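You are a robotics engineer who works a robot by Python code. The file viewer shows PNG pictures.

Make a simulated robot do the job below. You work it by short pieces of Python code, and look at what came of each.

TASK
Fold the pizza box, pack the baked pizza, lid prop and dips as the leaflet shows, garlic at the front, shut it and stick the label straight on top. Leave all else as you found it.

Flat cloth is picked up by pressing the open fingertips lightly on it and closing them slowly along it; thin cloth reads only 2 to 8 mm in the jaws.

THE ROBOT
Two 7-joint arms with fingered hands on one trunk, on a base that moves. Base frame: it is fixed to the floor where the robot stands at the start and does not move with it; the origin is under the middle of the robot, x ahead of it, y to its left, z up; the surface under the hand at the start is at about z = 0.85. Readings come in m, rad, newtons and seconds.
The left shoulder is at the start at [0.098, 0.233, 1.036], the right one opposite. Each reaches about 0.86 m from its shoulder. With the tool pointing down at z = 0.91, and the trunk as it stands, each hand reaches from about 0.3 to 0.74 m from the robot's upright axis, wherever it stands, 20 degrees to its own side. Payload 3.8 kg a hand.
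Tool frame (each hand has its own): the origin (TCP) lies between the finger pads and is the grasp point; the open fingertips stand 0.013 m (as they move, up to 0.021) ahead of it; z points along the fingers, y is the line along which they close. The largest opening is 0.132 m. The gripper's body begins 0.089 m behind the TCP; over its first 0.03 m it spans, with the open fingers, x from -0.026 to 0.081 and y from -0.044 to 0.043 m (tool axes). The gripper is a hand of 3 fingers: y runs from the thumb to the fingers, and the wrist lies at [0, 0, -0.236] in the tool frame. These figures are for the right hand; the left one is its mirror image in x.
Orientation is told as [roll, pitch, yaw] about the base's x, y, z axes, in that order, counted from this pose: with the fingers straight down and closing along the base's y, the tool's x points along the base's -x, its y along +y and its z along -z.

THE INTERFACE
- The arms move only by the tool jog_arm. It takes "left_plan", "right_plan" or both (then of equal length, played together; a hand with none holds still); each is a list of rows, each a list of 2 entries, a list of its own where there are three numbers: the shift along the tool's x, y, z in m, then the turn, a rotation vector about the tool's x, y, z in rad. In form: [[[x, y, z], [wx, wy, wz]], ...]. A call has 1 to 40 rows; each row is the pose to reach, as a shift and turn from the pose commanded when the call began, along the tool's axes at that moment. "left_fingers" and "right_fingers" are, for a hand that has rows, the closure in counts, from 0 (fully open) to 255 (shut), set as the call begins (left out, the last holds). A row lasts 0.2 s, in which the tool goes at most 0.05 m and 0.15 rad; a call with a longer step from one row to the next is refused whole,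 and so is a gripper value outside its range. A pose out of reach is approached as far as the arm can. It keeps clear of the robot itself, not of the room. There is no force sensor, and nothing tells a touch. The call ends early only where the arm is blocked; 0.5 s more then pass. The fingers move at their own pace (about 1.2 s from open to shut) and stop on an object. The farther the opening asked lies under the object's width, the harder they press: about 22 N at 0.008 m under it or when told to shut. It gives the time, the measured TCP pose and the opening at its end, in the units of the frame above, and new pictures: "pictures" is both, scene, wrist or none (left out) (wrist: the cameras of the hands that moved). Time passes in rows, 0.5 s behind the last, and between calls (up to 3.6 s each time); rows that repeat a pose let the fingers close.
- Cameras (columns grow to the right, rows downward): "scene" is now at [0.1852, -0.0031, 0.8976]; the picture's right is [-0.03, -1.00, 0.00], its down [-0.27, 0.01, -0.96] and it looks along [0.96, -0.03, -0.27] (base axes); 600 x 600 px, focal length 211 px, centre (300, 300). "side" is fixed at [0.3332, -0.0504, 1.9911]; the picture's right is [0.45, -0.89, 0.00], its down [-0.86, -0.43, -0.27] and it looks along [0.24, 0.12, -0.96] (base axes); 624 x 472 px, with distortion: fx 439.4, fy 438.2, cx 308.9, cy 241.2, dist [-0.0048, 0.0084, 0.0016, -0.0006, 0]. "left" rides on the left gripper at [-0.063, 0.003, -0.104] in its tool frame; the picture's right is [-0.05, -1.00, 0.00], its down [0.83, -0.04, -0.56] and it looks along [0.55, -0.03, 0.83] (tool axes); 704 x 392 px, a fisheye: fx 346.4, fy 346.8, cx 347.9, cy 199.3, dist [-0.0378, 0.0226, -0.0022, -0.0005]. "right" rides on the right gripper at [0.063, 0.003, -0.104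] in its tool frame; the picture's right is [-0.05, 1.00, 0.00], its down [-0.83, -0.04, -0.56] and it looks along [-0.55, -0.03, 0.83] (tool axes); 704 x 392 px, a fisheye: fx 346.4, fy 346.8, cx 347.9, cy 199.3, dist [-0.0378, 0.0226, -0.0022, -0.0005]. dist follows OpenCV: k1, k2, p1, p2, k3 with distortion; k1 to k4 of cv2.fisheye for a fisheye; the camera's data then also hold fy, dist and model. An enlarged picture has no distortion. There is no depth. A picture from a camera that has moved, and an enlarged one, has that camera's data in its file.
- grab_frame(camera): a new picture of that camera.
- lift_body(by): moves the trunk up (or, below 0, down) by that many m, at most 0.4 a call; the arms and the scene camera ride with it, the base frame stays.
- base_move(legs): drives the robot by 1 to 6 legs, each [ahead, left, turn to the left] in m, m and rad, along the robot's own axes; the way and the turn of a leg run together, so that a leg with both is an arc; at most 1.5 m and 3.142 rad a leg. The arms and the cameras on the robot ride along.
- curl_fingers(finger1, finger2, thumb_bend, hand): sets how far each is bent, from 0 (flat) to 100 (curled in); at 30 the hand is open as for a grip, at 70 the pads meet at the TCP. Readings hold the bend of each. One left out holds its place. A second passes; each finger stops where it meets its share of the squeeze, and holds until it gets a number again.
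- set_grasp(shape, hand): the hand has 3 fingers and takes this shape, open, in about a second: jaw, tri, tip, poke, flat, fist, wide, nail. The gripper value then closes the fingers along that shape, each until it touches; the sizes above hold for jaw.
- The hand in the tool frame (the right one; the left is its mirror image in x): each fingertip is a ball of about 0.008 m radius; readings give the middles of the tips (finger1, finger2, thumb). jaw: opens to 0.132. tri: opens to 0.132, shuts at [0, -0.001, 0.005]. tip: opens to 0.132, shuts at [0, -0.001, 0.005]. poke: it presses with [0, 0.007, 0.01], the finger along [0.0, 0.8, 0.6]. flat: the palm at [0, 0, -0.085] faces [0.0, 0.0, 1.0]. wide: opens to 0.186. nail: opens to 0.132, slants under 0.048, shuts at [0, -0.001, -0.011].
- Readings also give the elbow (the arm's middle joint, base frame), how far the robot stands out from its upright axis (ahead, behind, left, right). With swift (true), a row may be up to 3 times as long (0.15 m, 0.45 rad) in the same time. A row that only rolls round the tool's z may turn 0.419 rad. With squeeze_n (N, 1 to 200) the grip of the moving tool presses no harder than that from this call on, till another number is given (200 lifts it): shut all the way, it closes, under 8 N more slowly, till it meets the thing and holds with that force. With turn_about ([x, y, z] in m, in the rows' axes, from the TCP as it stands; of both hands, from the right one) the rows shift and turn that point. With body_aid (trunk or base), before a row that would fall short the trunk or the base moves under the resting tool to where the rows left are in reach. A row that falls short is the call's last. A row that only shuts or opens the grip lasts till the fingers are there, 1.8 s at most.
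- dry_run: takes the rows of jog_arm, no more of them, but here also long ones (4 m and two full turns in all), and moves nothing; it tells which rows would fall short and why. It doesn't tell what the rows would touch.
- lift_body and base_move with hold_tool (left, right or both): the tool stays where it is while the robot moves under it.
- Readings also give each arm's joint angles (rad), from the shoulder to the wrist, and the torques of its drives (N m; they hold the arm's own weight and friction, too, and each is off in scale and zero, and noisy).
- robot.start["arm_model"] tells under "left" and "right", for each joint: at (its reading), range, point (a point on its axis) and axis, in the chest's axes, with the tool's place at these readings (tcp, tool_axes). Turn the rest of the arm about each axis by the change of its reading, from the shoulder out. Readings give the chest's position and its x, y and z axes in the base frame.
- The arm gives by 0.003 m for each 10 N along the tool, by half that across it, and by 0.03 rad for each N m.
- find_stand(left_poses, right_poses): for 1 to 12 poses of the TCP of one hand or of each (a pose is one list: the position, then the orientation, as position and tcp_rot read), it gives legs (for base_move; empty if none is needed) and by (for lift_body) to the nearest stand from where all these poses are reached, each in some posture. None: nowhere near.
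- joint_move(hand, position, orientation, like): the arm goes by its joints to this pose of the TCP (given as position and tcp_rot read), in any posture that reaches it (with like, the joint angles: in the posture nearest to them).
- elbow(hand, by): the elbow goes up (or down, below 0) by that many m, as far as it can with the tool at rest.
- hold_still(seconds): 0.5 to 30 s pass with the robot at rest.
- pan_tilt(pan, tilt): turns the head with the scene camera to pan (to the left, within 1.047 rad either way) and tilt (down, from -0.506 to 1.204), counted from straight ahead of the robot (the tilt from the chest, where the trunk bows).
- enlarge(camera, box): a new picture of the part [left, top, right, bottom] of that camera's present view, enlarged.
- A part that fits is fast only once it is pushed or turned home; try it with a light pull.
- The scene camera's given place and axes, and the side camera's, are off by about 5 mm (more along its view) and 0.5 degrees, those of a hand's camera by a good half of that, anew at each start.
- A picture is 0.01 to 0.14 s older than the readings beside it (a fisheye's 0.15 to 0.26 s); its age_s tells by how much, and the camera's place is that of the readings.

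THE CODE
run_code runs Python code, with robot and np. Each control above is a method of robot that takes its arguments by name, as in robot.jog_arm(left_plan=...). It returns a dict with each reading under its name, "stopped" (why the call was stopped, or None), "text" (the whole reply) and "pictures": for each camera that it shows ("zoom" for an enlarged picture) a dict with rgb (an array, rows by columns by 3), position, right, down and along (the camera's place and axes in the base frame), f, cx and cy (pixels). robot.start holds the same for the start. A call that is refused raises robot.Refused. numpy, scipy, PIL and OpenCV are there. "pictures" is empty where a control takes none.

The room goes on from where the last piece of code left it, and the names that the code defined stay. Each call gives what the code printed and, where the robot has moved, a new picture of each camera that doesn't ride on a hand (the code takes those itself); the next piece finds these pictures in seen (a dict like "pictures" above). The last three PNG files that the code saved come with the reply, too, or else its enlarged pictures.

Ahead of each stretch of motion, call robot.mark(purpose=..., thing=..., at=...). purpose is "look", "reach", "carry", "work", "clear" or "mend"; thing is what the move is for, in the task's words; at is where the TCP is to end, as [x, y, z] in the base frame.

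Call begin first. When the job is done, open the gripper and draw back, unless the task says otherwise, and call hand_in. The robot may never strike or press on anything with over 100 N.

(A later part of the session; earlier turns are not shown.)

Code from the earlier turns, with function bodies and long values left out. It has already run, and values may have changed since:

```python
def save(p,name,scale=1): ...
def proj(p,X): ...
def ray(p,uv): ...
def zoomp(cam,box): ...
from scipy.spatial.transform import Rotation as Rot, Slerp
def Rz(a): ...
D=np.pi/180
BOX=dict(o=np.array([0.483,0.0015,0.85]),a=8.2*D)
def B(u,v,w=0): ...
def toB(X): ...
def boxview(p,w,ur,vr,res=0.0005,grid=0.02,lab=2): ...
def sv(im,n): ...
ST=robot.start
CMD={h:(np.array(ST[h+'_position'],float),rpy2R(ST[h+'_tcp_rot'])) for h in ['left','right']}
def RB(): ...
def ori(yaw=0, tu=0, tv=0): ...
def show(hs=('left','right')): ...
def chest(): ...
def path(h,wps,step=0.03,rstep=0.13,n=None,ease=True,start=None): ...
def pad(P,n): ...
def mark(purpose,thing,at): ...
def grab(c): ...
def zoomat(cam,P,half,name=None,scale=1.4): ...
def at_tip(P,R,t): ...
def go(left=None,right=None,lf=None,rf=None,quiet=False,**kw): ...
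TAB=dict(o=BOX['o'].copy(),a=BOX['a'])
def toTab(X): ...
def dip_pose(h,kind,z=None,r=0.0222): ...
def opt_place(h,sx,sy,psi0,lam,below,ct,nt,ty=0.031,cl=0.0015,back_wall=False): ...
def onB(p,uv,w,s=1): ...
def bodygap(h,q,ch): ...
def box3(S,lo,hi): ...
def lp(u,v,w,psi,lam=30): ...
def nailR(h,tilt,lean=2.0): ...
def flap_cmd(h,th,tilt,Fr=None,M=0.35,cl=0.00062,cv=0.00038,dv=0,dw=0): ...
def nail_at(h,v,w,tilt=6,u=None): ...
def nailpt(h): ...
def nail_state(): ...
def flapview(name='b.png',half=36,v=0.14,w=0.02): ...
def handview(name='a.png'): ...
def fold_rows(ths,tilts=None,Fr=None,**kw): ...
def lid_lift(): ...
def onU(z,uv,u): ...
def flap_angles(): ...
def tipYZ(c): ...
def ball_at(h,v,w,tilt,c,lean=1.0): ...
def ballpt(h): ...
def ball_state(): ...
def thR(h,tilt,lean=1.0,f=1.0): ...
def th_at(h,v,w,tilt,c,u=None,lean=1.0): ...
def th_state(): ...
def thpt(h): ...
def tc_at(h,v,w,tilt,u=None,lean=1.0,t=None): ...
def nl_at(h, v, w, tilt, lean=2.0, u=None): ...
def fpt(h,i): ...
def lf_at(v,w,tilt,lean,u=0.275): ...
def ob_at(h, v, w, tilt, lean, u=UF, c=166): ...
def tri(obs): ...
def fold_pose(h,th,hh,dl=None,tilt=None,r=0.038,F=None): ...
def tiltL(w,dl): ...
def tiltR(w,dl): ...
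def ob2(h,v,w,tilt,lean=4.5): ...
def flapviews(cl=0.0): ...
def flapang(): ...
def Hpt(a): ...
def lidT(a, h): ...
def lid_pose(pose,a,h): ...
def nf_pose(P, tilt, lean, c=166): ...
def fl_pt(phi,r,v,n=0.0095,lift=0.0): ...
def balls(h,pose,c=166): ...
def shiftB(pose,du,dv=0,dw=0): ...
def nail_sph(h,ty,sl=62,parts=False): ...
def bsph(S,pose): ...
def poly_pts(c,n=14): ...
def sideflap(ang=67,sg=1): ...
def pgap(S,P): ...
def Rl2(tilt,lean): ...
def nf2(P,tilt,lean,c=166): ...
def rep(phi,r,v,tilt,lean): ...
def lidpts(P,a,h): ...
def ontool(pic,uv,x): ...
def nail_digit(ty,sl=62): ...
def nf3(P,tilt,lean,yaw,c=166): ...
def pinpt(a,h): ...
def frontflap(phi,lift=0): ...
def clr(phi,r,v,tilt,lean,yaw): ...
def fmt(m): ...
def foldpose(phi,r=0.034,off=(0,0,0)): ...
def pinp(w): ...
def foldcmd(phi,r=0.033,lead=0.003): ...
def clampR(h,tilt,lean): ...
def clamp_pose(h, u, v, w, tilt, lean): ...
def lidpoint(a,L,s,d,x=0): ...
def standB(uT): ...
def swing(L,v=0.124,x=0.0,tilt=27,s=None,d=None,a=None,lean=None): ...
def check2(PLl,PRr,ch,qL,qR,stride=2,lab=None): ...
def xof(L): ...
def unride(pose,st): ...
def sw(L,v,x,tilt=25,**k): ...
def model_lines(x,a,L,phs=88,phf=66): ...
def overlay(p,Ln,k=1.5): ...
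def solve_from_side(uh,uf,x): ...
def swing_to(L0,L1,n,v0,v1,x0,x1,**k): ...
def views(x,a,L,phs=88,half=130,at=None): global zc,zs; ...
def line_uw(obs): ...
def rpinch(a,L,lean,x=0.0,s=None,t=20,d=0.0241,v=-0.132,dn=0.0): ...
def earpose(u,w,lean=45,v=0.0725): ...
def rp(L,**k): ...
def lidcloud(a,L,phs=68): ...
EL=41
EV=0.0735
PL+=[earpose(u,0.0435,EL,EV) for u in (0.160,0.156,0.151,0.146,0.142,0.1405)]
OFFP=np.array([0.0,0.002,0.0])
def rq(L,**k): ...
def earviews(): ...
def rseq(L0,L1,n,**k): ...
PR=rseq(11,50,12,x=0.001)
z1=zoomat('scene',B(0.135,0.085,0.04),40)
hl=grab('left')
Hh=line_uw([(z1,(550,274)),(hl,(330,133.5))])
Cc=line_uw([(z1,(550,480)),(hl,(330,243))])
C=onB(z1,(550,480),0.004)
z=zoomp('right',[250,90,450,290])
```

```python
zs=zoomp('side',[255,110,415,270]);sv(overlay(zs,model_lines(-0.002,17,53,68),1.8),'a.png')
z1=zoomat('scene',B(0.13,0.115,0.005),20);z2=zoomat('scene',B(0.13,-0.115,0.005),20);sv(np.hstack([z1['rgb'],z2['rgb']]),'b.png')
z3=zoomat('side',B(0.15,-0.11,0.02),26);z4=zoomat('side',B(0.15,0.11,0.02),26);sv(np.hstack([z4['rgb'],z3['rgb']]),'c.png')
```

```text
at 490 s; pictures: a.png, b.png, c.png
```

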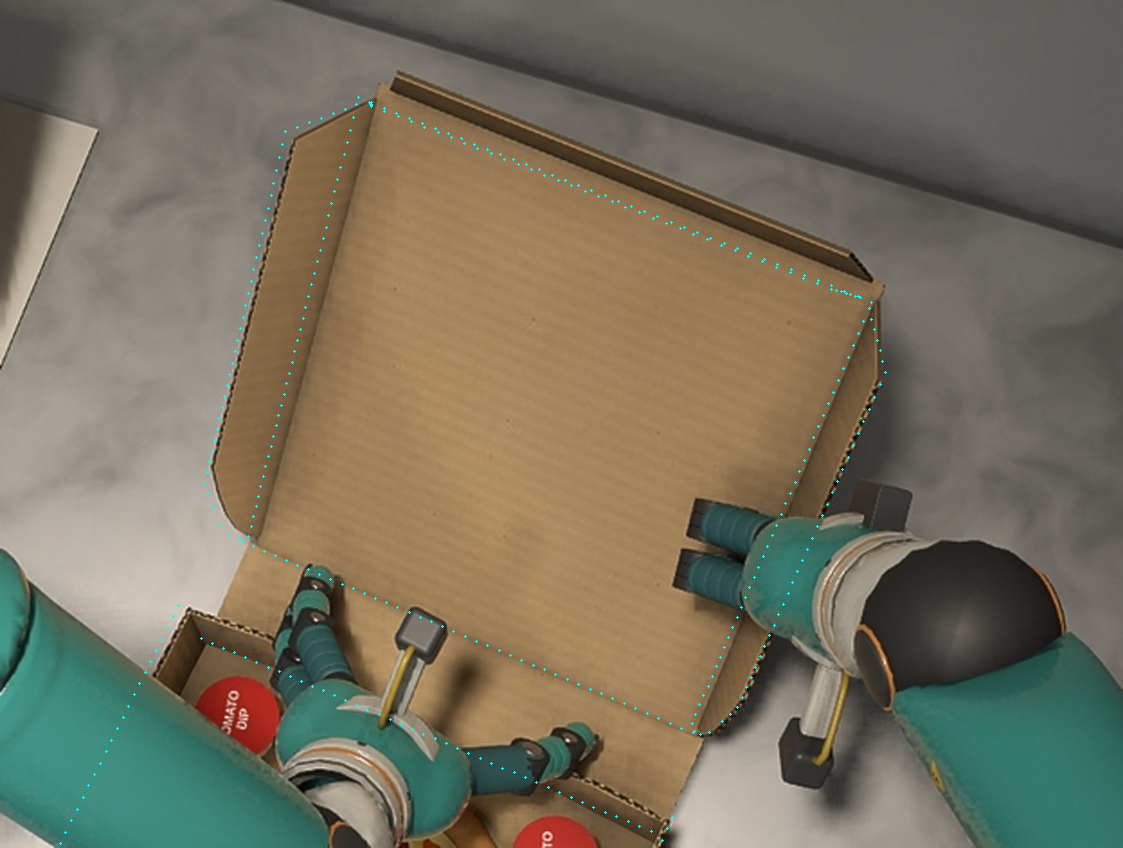

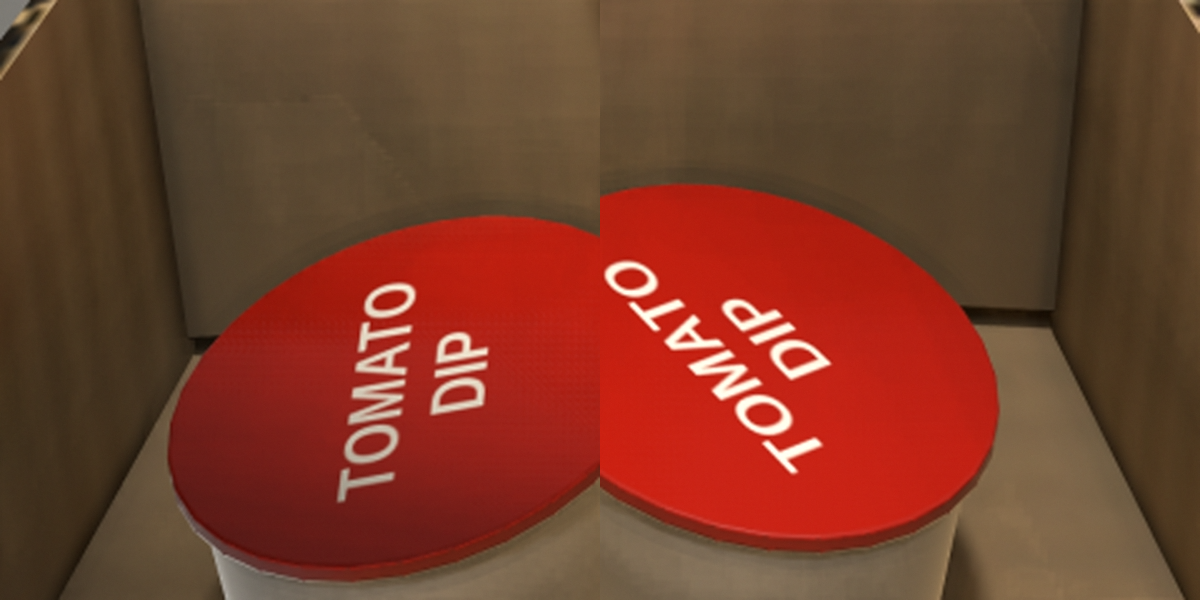

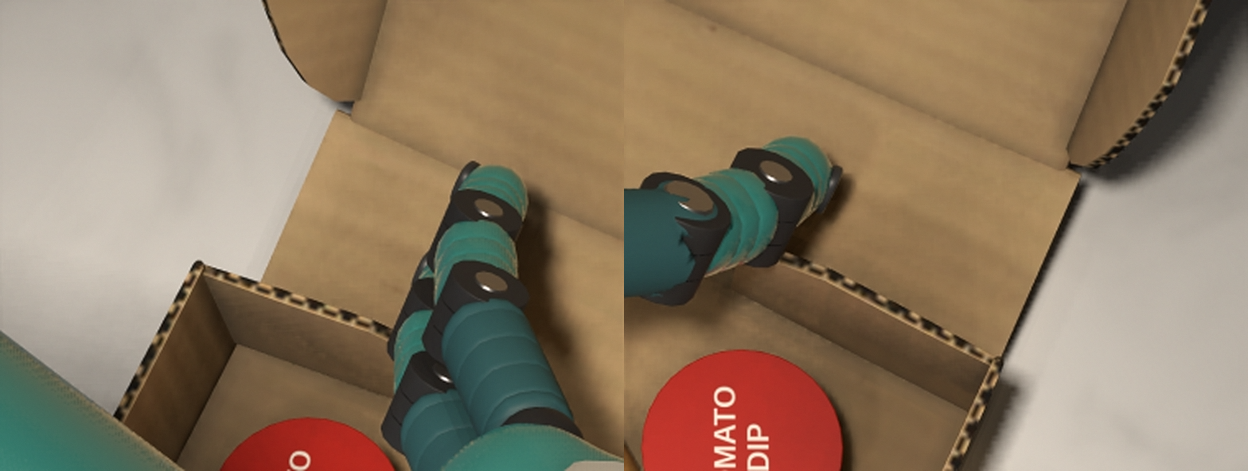

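```python
cur=CMD['right'];ref=shiftB(rpinch(17,49,23.1,x=-0.002,s=0.121,d=0.033),*OFFP);dlt=cur[0]-ref[0];print(RB().T@dlt,Rot.from_matrix(cur[1]@ref[1].T).magnitude()/D)
def rq2(a,L,lean,x=-0.002):
    p=shiftB(rpinch(a,L,lean,x=x,s=0.121,d=0.033),*OFFP);return (p[0]+dlt,p[1])
PR=path('right',[rq2(20,54,31),rq2(26,61,39)],n=7)
PL=path('left',[earpose(0.1405,0.0425,EL,EV-0.0015)],n=3)
check2(pad(PL,len(PR)),PR,chest(),ST['left_joint angles'],ST['right_joint angles'],3)
mark('work','lid of the pizza box',PR[-1][0])
go(left=PL,right=PR);earviews()
```

```text
[ 0.00283194 -0.00002965  0.00473381] 0.34553602913005077
0 R e0.000 d0.486 [-0.09 -0.28  0.47] [ 2.1  0.9 -2.1  1.6 -1.1  0.5  2.2] | L e0.000 d0.417 [-0.02  0.26  0.47] [ 2.2  0.4 -2.2  1.9 -2.2  0.9  0.7] gap 0.078 body 0.070 minv -0.327 leaf 0.218
3 R e0.000 d0.450 [-0.1  -0.26  0.51] [ 2.2  0.9 -2.4  1.7 -1.4  0.2  2.5] | L e0.000 d0.418 [-0.02  0.26  0.47] [ 2.2  0.4 -2.2  1.9 -2.2  0.9  0.7] gap 0.067 body 0.069 minv -0.308 leaf 0.219
6 R e0.000 d0.416 [-0.11 -0.31  0.48] [ 2.1  1.1 -2.1  1.9 -2.   0.5  3. ] | L e0.000 d0.418 [-0.02  0.26  0.47] [ 2.2  0.4 -2.2  1.9 -2.2  0.9  0.7] gap 0.056 body 0.069 minv -0.365 leaf 0.219
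left B [141.7  -2.1  50.6] err [-0.1  0.6  0.4] roterr [-0.1 -0.2 -0.3] w 0.1303 elb [-34. 176. 468.] q [ 2.15  0.36 -2.21  1.87 -2.23  0.91  0.69]
    tips(B) [[158.8, 70.9, 58.0], [140.8, 72.7, 42.5], [139.8, -76.7, 43.4]] tq [15.71, 4.97, 1.81, 0.78, -0.66, 0.48, -0.14]
right B [ 213.4 -127.2  143.8] err [-1.1 -1.3  1.5] roterr [ 0.1  0.3 -0.1] w 0.0002 elb [ -84. -399.  478.] q [ 2.07  1.05 -2.11  1.88 -2.05  0.44  2.98]
    tips(B) [[196.0, -127.5, 145.4], [215.3, -125.0, 159.7], [210.0, -141.3, 150.1]] tq [15.21, 3.12, 6.7, -2.11, -0.39, -0.47, -0.02]
at 492 s; pictures: scene, side, a.png, b.png, c.png
```

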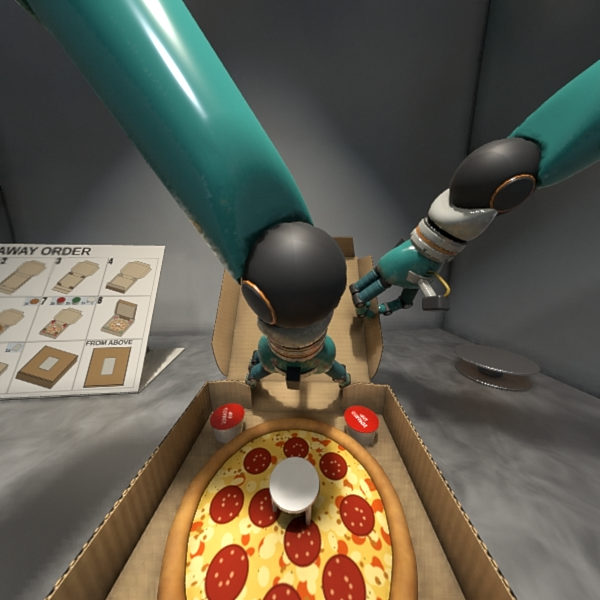

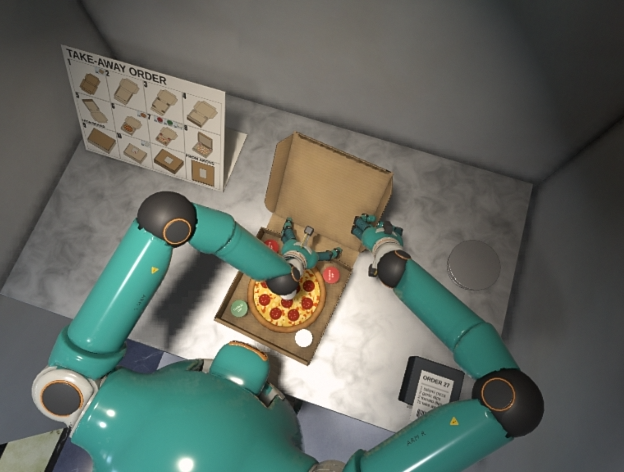

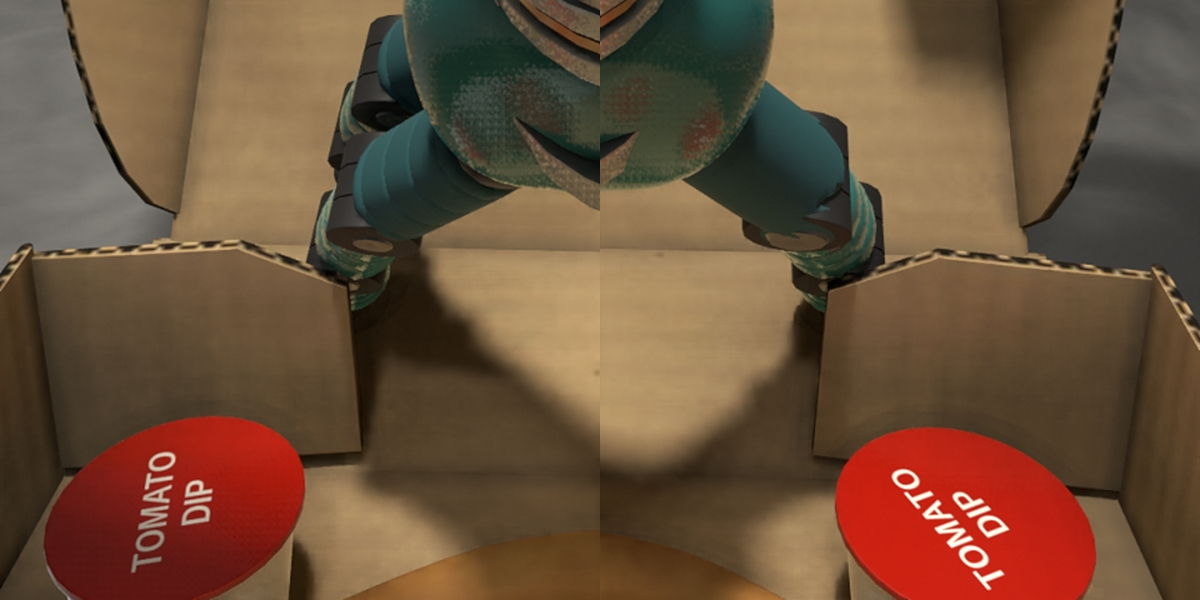

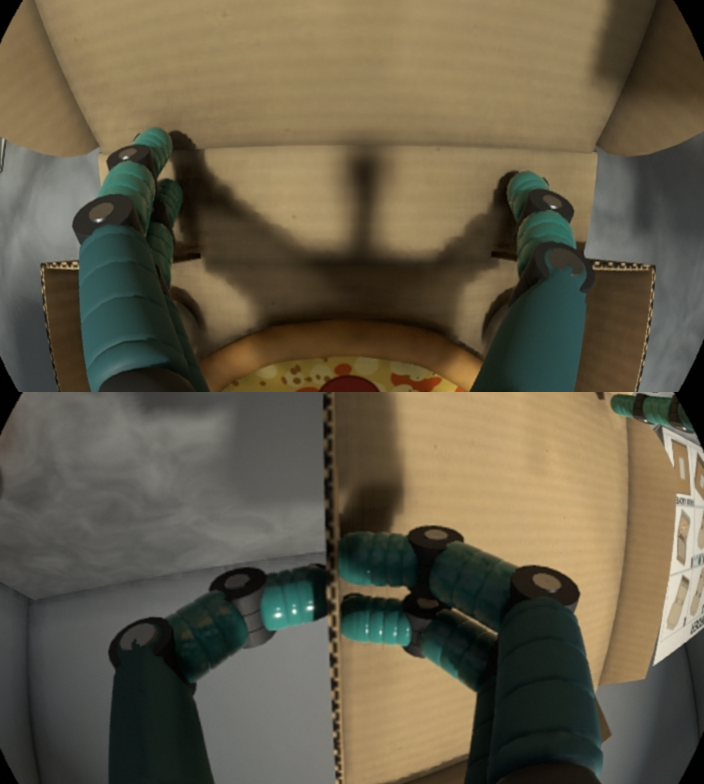

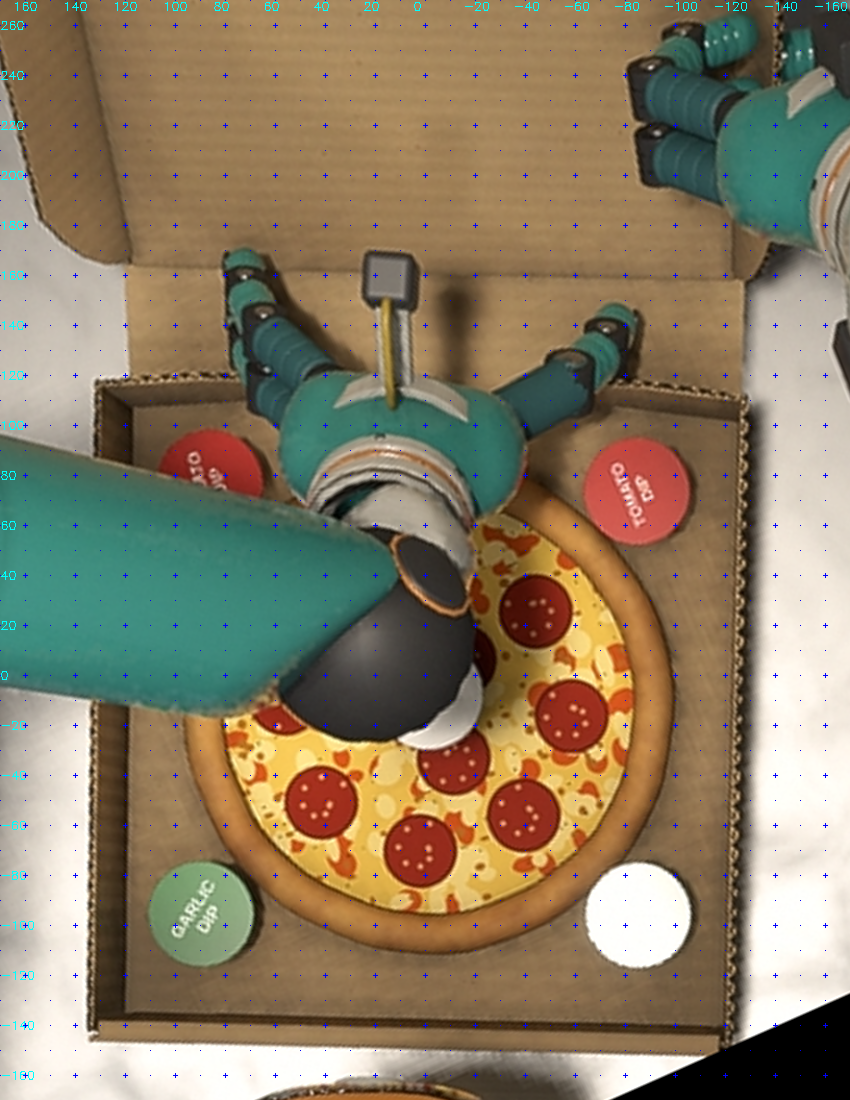

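```python
z1=zoomat('scene',B(0.135,0.085,0.04),40);z2=zoomat('scene',B(0.135,-0.085,0.04),40);hl=grab('left');zs=zoomp('side',[255,110,415,270])
Hh=line_uw([(z1,(560,250)),(hl,(330,145))]);Cc=line_uw([(z1,(560,475)),(hl,(330,264))]);print(Hh,Cc,np.degrees(np.arctan2(*(Hh-Cc)[::-1])),np.linalg.norm(Hh-Cc))
save(zs,'a.png',1.8);z3=zoomat('side',B(0.12,0.0,0.025),65);save(z3,'b.png',1.8)
z=zoomat('scene',B(0.20,-0.13,0.14),34);save(z,'c.png',1.2)
```

```text
[0.1595 0.0376] [0.1117 0.0195] 20.739726961095965 0.05111213163232386
at 492 s; pictures: a.png, b.png, c.png
```

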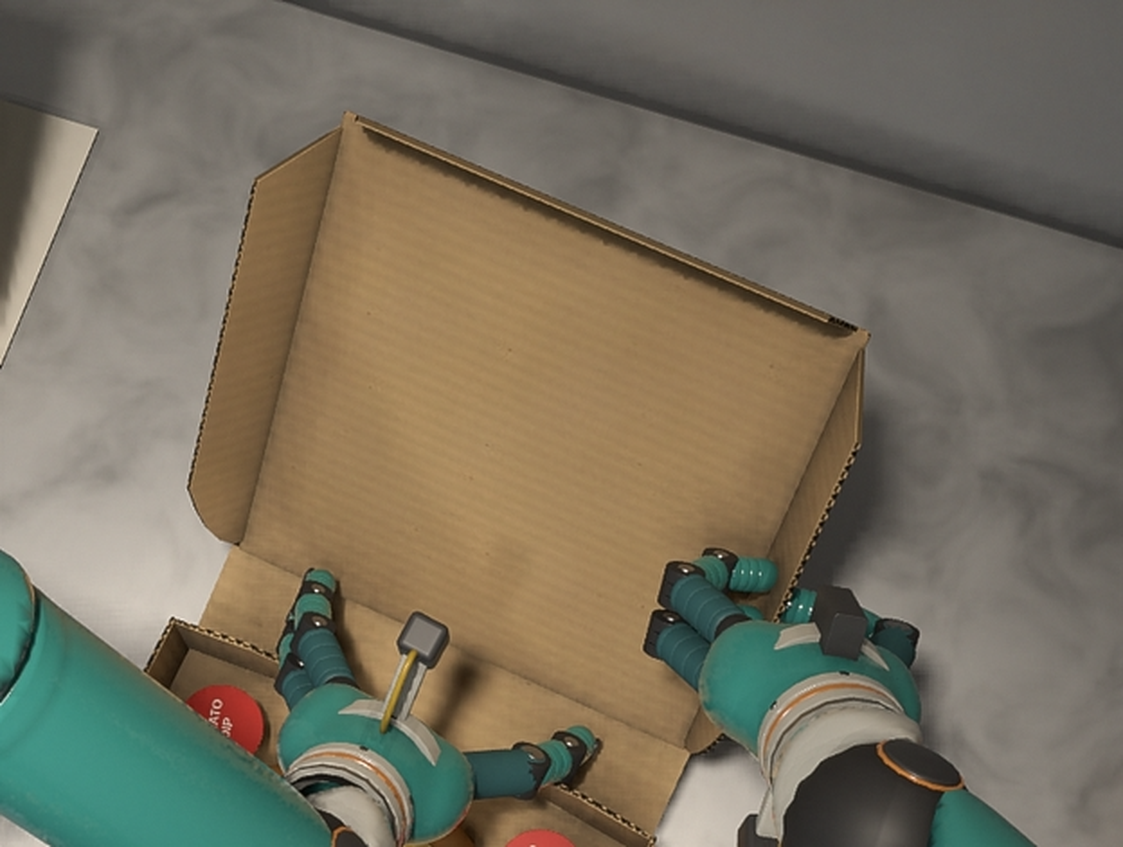

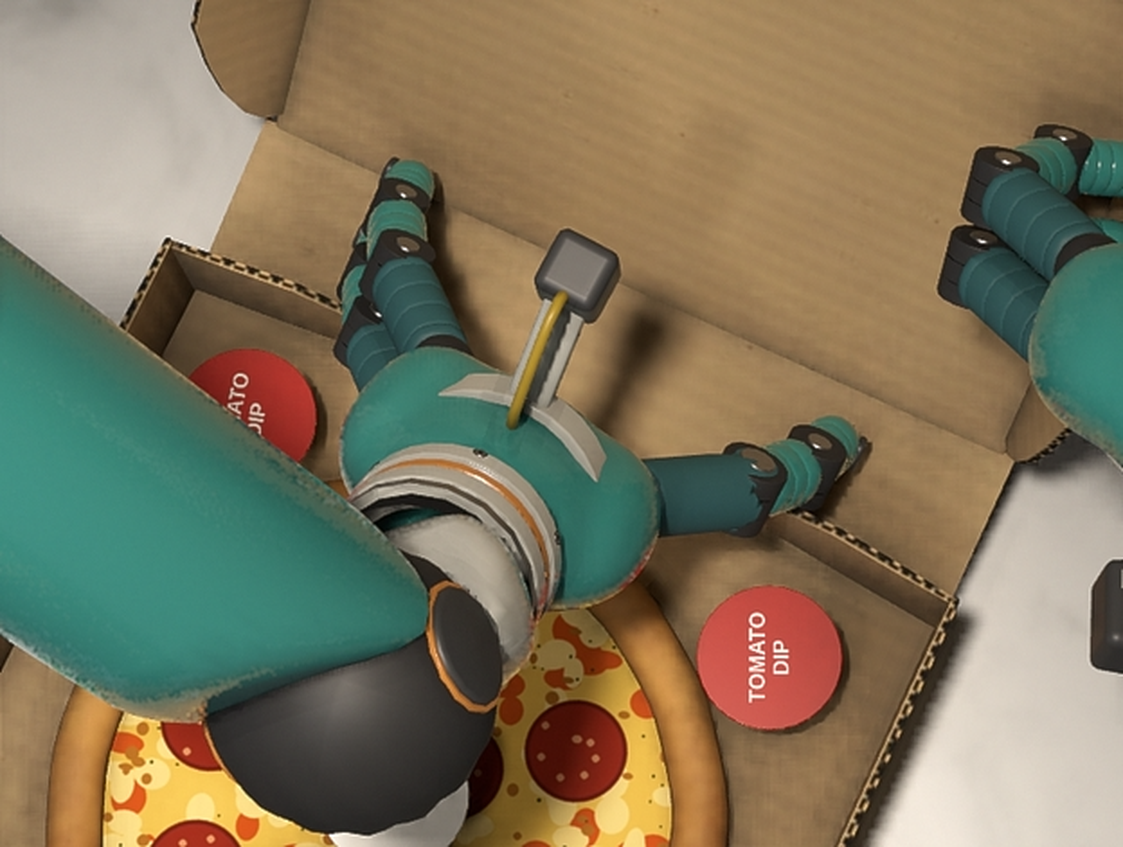

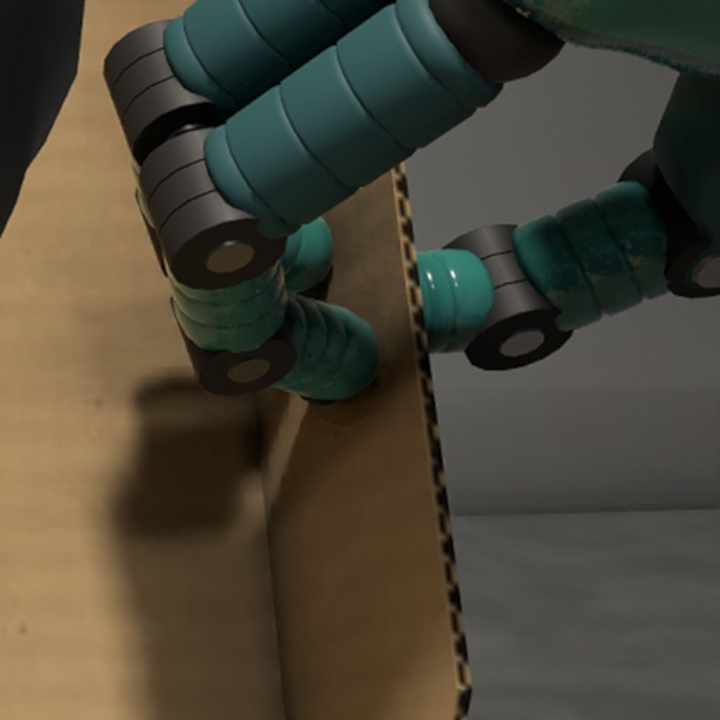

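```python
YF=0.066*(1-112/255)+0.008
def floorpose(u,w,lean=36,v=None):
    R=ori(0,lean,0)@Rz(6.5*D);return at_tip(B(u,YF+0.0005 if v is None else v,w),R,[0.012,YF,0.005])
e=floorpose(0.096,0.010);print([toB(e[0]+e[1]@np.array(t)).round(4) for t in ([0.012,YF,0.005],[-0.012,YF,0.005],[0,-YF,0.004],[0.035,0,-0.12],[-0.063,0,-0.104],[0,0,-0.236])])
PL=[CMD['left']]*3+path('left',[floorpose(0.112,0.041,38),floorpose(0.097,0.030),floorpose(0.095,0.0225)],n=7)+[floorpose(0.095,w) for w in (0.020,0.0175,0.015)]
PR=[CMD['right']]
check2(PL,pad(PR,len(PL)),chest(),ST['left_joint angles'],ST['right_joint angles'],4)
mark('mend','floor of the pizza box, held down',PL[-1][0])
go(left=PL,right=PR,lf=112,rf=255,squeeze_n=200);earviews()
```

```text
[array([0.096 , 0.0455, 0.01  ]), array([0.1153, 0.0428, 0.024 ]), array([ 0.0968, -0.0453,  0.0118]), array([-0.0001,  0.0034,  0.0947]), array([ 0.0881, -0.0077,  0.139 ]), array([-0.0401, -0.0006,  0.209 ])]
0 R e0.000 d0.417 [-0.11 -0.31  0.48] [ 2.1  1.1 -2.1  1.9 -2.   0.5  3. ] | L e0.000 d0.419 [-0.02  0.26  0.47] [ 2.2  0.4 -2.2  1.9 -2.2  0.9  0.7] gap 0.056 body 0.069 minv -0.365 leaf 0.219
4 R e0.000 d0.417 [-0.11 -0.31  0.48] [ 2.1  1.1 -2.1  1.9 -2.   0.5  3. ] | L e0.000 d0.409 [-0.02  0.26  0.47] [ 2.2  0.4 -2.2  1.9 -2.2  0.9  0.7] gap 0.064 body 0.069 minv -0.365 leaf 0.221
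8 R e0.000 d0.417 [-0.11 -0.31  0.48] [ 2.1  1.1 -2.1  1.9 -2.   0.5  3. ] | L e0.000 d0.397 [-0.02  0.26  0.47] [ 2.2  0.4 -2.2  2.  -2.2  0.9  0.7] gap 0.078 body 0.055 minv -0.365 leaf 0.225
12 R e0.000 d0.417 [-0.11 -0.31  0.48] [ 2.1  1.1 -2.1  1.9 -2.   0.5  3. ] | L e0.000 d0.401 [-0.01  0.25  0.46] [ 2.1  0.3 -2.2  1.9 -2.2  0.9  0.7] gap 0.080 body 0.053 minv -0.365 leaf 0.223
left B [99.4 -1.  26.4] err [ 1.8 -0.5  3.3] roterr [-0.7 -0.3  0. ] w 0.0725 elb [-36. 178. 458.] q [ 2.13  0.36 -2.18  1.95 -2.22  0.93  0.7 ]
    tips(B) [[116.4, 42.3, 30.3], [97.4, 45.2, 17.8], [96.5, -46.7, 21.8]] tq [11.41, 3.91, -0.42, 3.46, 0.14, -0.13, -0.41]
right B [ 212.4 -127.   140.2] err [-2.2 -1.  -2.1] roterr [ 0.2  0.1 -0.1] w 0.0002 elb [ -81. -399.  476.] q [ 2.06  1.06 -2.1   1.89 -2.08  0.45  3.  ]
    tips(B) [[194.9, -127.3, 141.7], [214.1, -124.8, 156.1], [208.2, -140.4, 147.6]] tq [17.81, 5.12, 8.62, -4.42, -1.14, -0.19, 0.0]
at 496 s; pictures: scene, side, a.png, b.png, c.png
```

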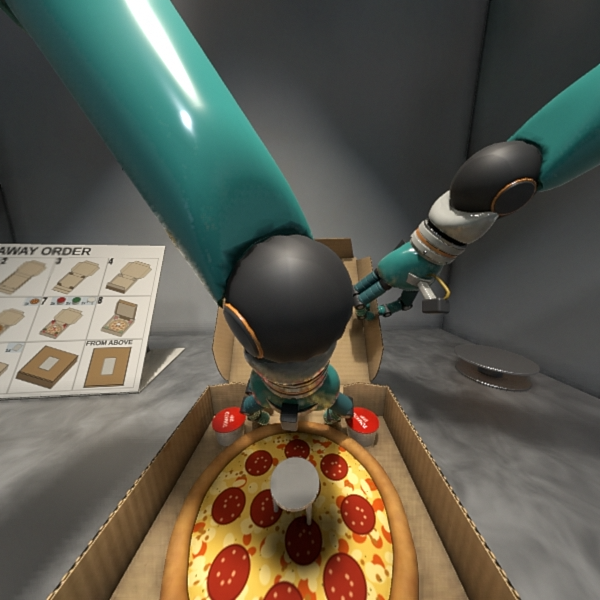

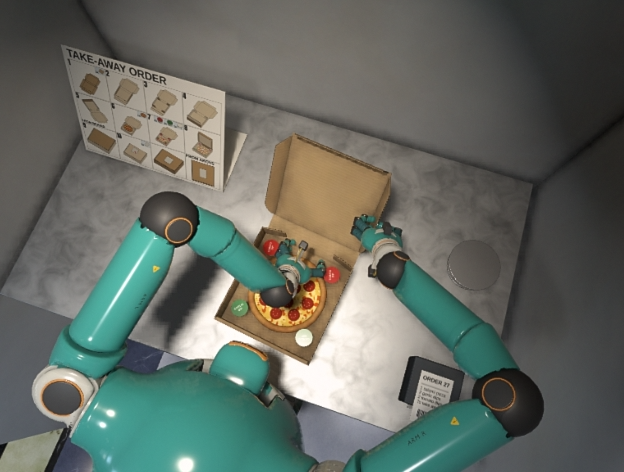

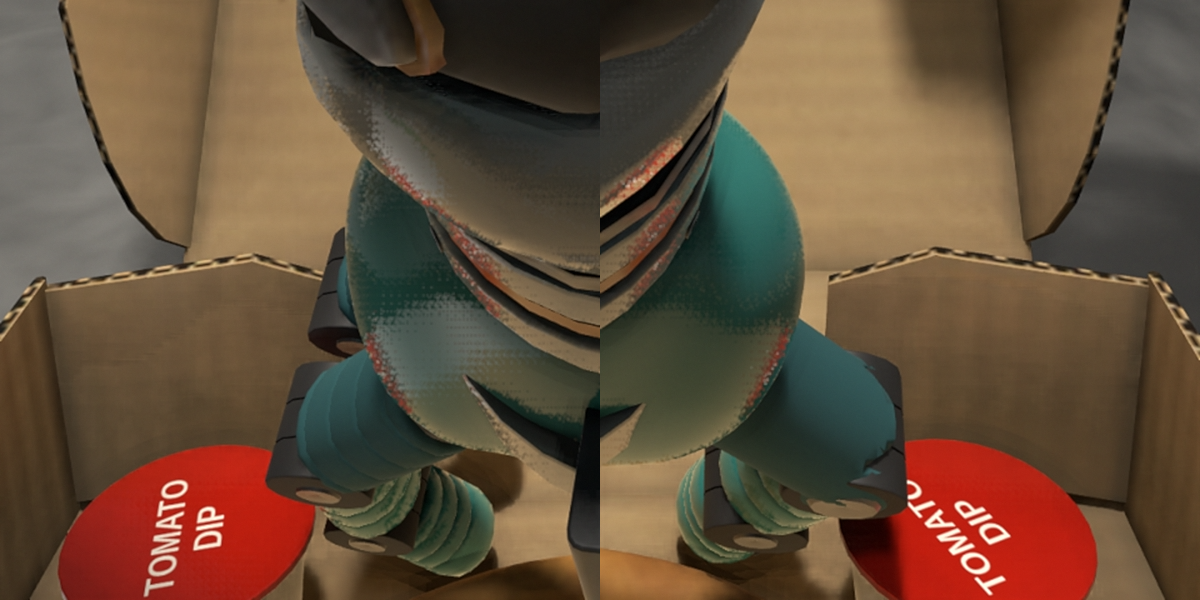

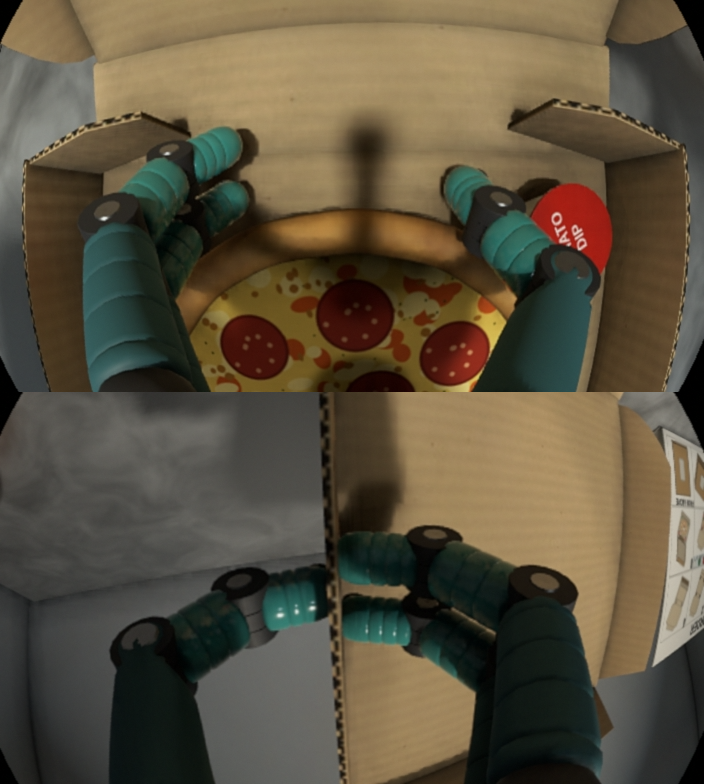

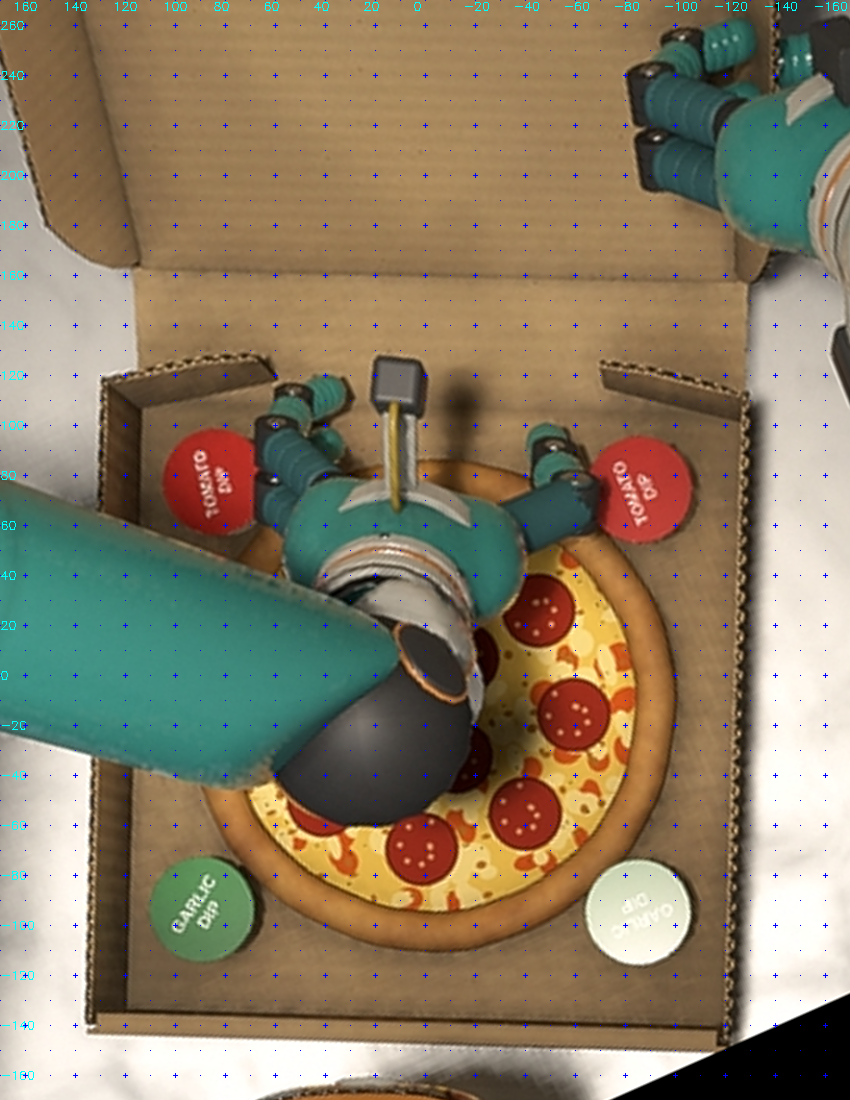

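```python
hl=grab('left');zl=zoomp('left',[430,20,660,200]);save(zl,'a.png',1.4);zl2=zoomp('left',[20,20,260,200]);save(zl2,'b.png',1.4)
z3=zoomat('side',B(0.12,0.0,0.025),65);save(z3,'c.png',1.8)
```

```text
at 496 s; pictures: a.png, b.png, c.png
```

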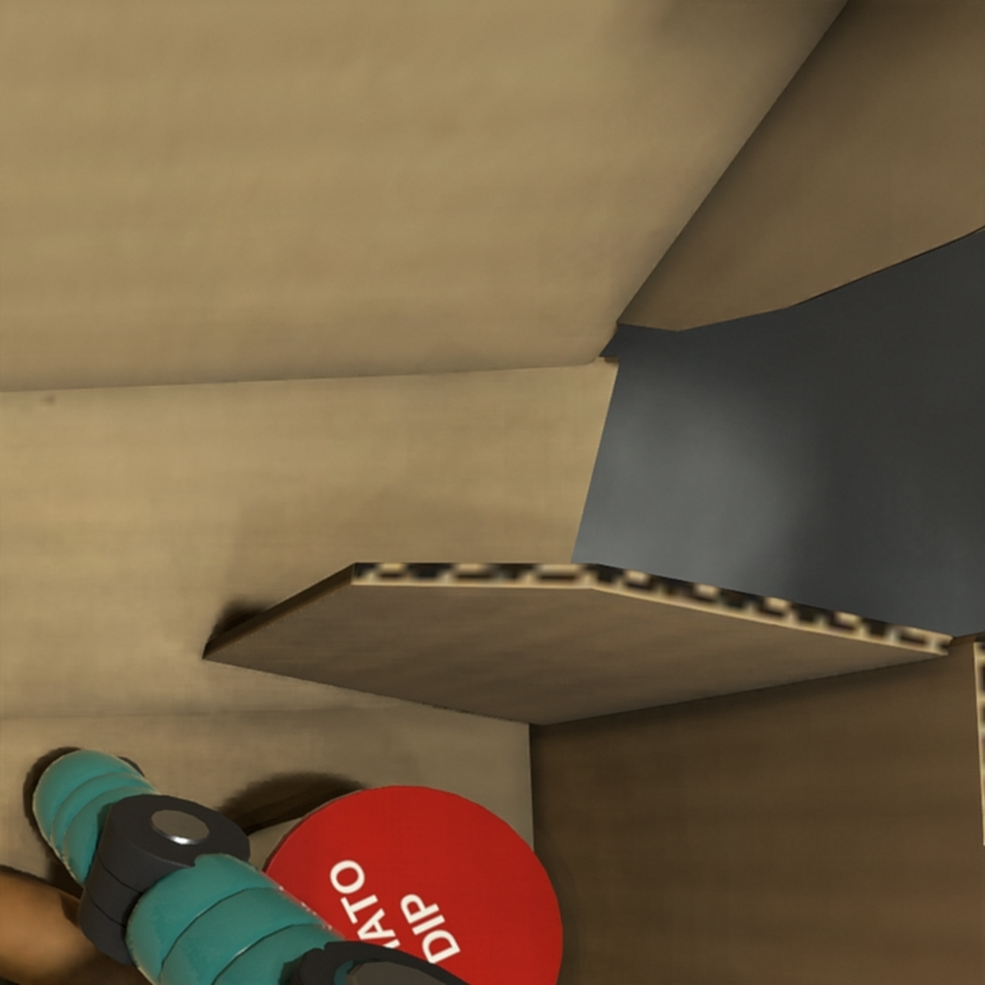

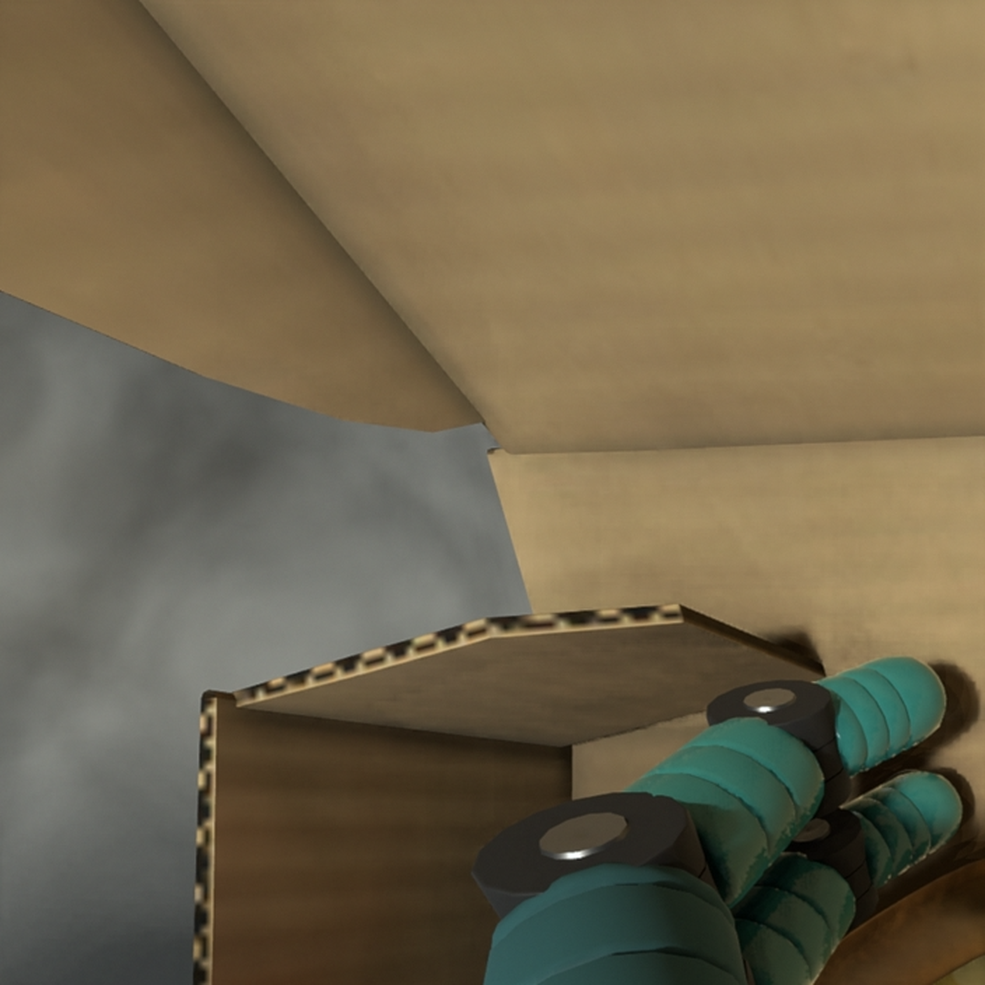

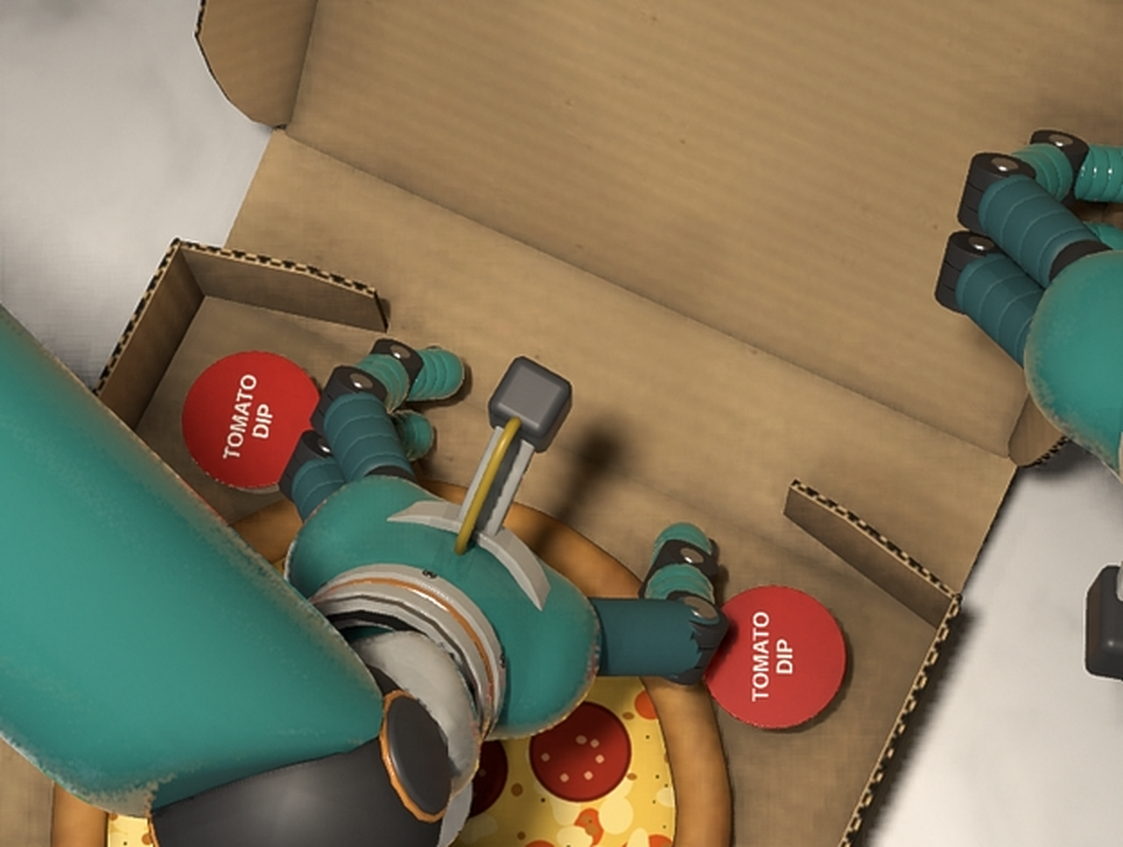

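```python
def t2(z,a,b): return tri([(z,(a[0]/1.4,a[1]/1.4)),(z3,(b[0]/1.8,b[1]/1.8))])
print('R hinge',t2(zl,(619,361),(1017,463)));print('L hinge',t2(zl2,(488,451),(273,130)))
print('R ear root bot',t2(zl,(531,724),(938,627)));print('L ear root bot',t2(zl2,(573,746),(203,296)))
print('R ear tip bot',t2(zl,(203,657),(784,513)));print('R ear tip top',t2(zl,(353,583),(792,486)));print('R ear root top',t2(zl,(947,654),(952,603)))
print('L ear tip top',t2(zl2,(682,620),(375,295)),'L root top',t2(zl2,(237,706),(185,250)))
print('rear crease',line_uw([(zl,(50/1.4,718/1.4)),(z3,(680/1.8,505/1.8))]))
```

```text
R hinge (array([ 0.1621, -0.1297,  0.0295]), array([0.0021, 0.0021]))
L hinge (array([0.1692, 0.1234, 0.0254]), array([0.0012, 0.0012]))
R ear root bot (array([ 0.1085, -0.1264,  0.0137]), array([0.0027, 0.0027]))
L ear root bot (array([0.1152, 0.123 , 0.0091]), array([0.0014, 0.0014]))
R ear tip bot (array([ 0.1227, -0.0701,  0.0144]), array([0.0021, 0.0021]))
R ear tip top (array([ 0.1222, -0.071 ,  0.0514]), array([0.0021, 0.0021]))
R ear root top (array([ 0.1065, -0.1275,  0.0621]), array([0.0017, 0.0017]))
L ear tip top (array([0.1257, 0.0671, 0.0519]), array([0.002, 0.002])) L root top (array([0.1138, 0.1232, 0.06  ]), array([0.0015, 0.0015]))
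rear crease [0.1026 0.064 ]
at 496 s; pictures: none, as the robot has not moved
```

```python
BOXp=dict(BOX);BOX['o']=B(-0.0135,0.0016);BOX['a']+=-1.6*D
print(toTab(B(0,0)),(BOX['a']-TAB['a'])/D);show(('left',))
PL=path('left',[floorpose(0.111,0.032,36),floorpose(0.135,0.050,40),floorpose(0.166,0.054,43)],step=0.012)
mark('mend','rear ears of the pizza box',PL[-1][0])
go(left=PL)
hl=grab('left');zl=zoomp('left',[430,120,680,330]);zl2=zoomp('left',[20,120,270,330]);sv(np.hstack([zl2['rgb'],zl['rgb']]),'a.png')
z3=zoomat('side',B(0.13,0.0,0.025),65);save(z3,'c.png',1.8);z1=zoomat('scene',B(0.135,0.085,0.04),40);z2=zoomat('scene',B(0.135,-0.085,0.04),40);sv(np.hstack([z1['rgb'],z2['rgb']]),'b.png')
```

```text
[-0.00802824  0.08148053  0.        ] -7.0
left B [112.9   0.5  26.4] err [ 1.8 -0.4  3.3] roterr [-0.7 -0.3  0. ] w 0.0725 elb [-27. 176. 458.] q [ 2.13  0.36 -2.18  1.95 -2.22  0.93  0.7 ]
    tips(B) [[128.7, 44.3, 30.3], [109.7, 46.7, 17.8], [111.3, -45.2, 21.8]] tq [11.41, 3.91, -0.42, 3.46, 0.14, -0.13, -0.41]
left B [169.6  -1.   61.7] err [ 2.  -0.4 -0.6] roterr [ 0.2 -0.1 -0.2] w 0.0744 elb [-31. 176. 474.] q [ 2.17  0.37 -2.21  1.86 -2.25  0.9   0.64]
    tips(B) [[186.1, 42.2, 68.3], [168.7, 45.4, 53.7], [168.6, -47.2, 53.9]] tq [15.61, 5.06, 1.77, 0.63, -0.83, 0.6, -0.21]
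at 498 s; pictures: scene, side, a.png, c.png, b.png
```

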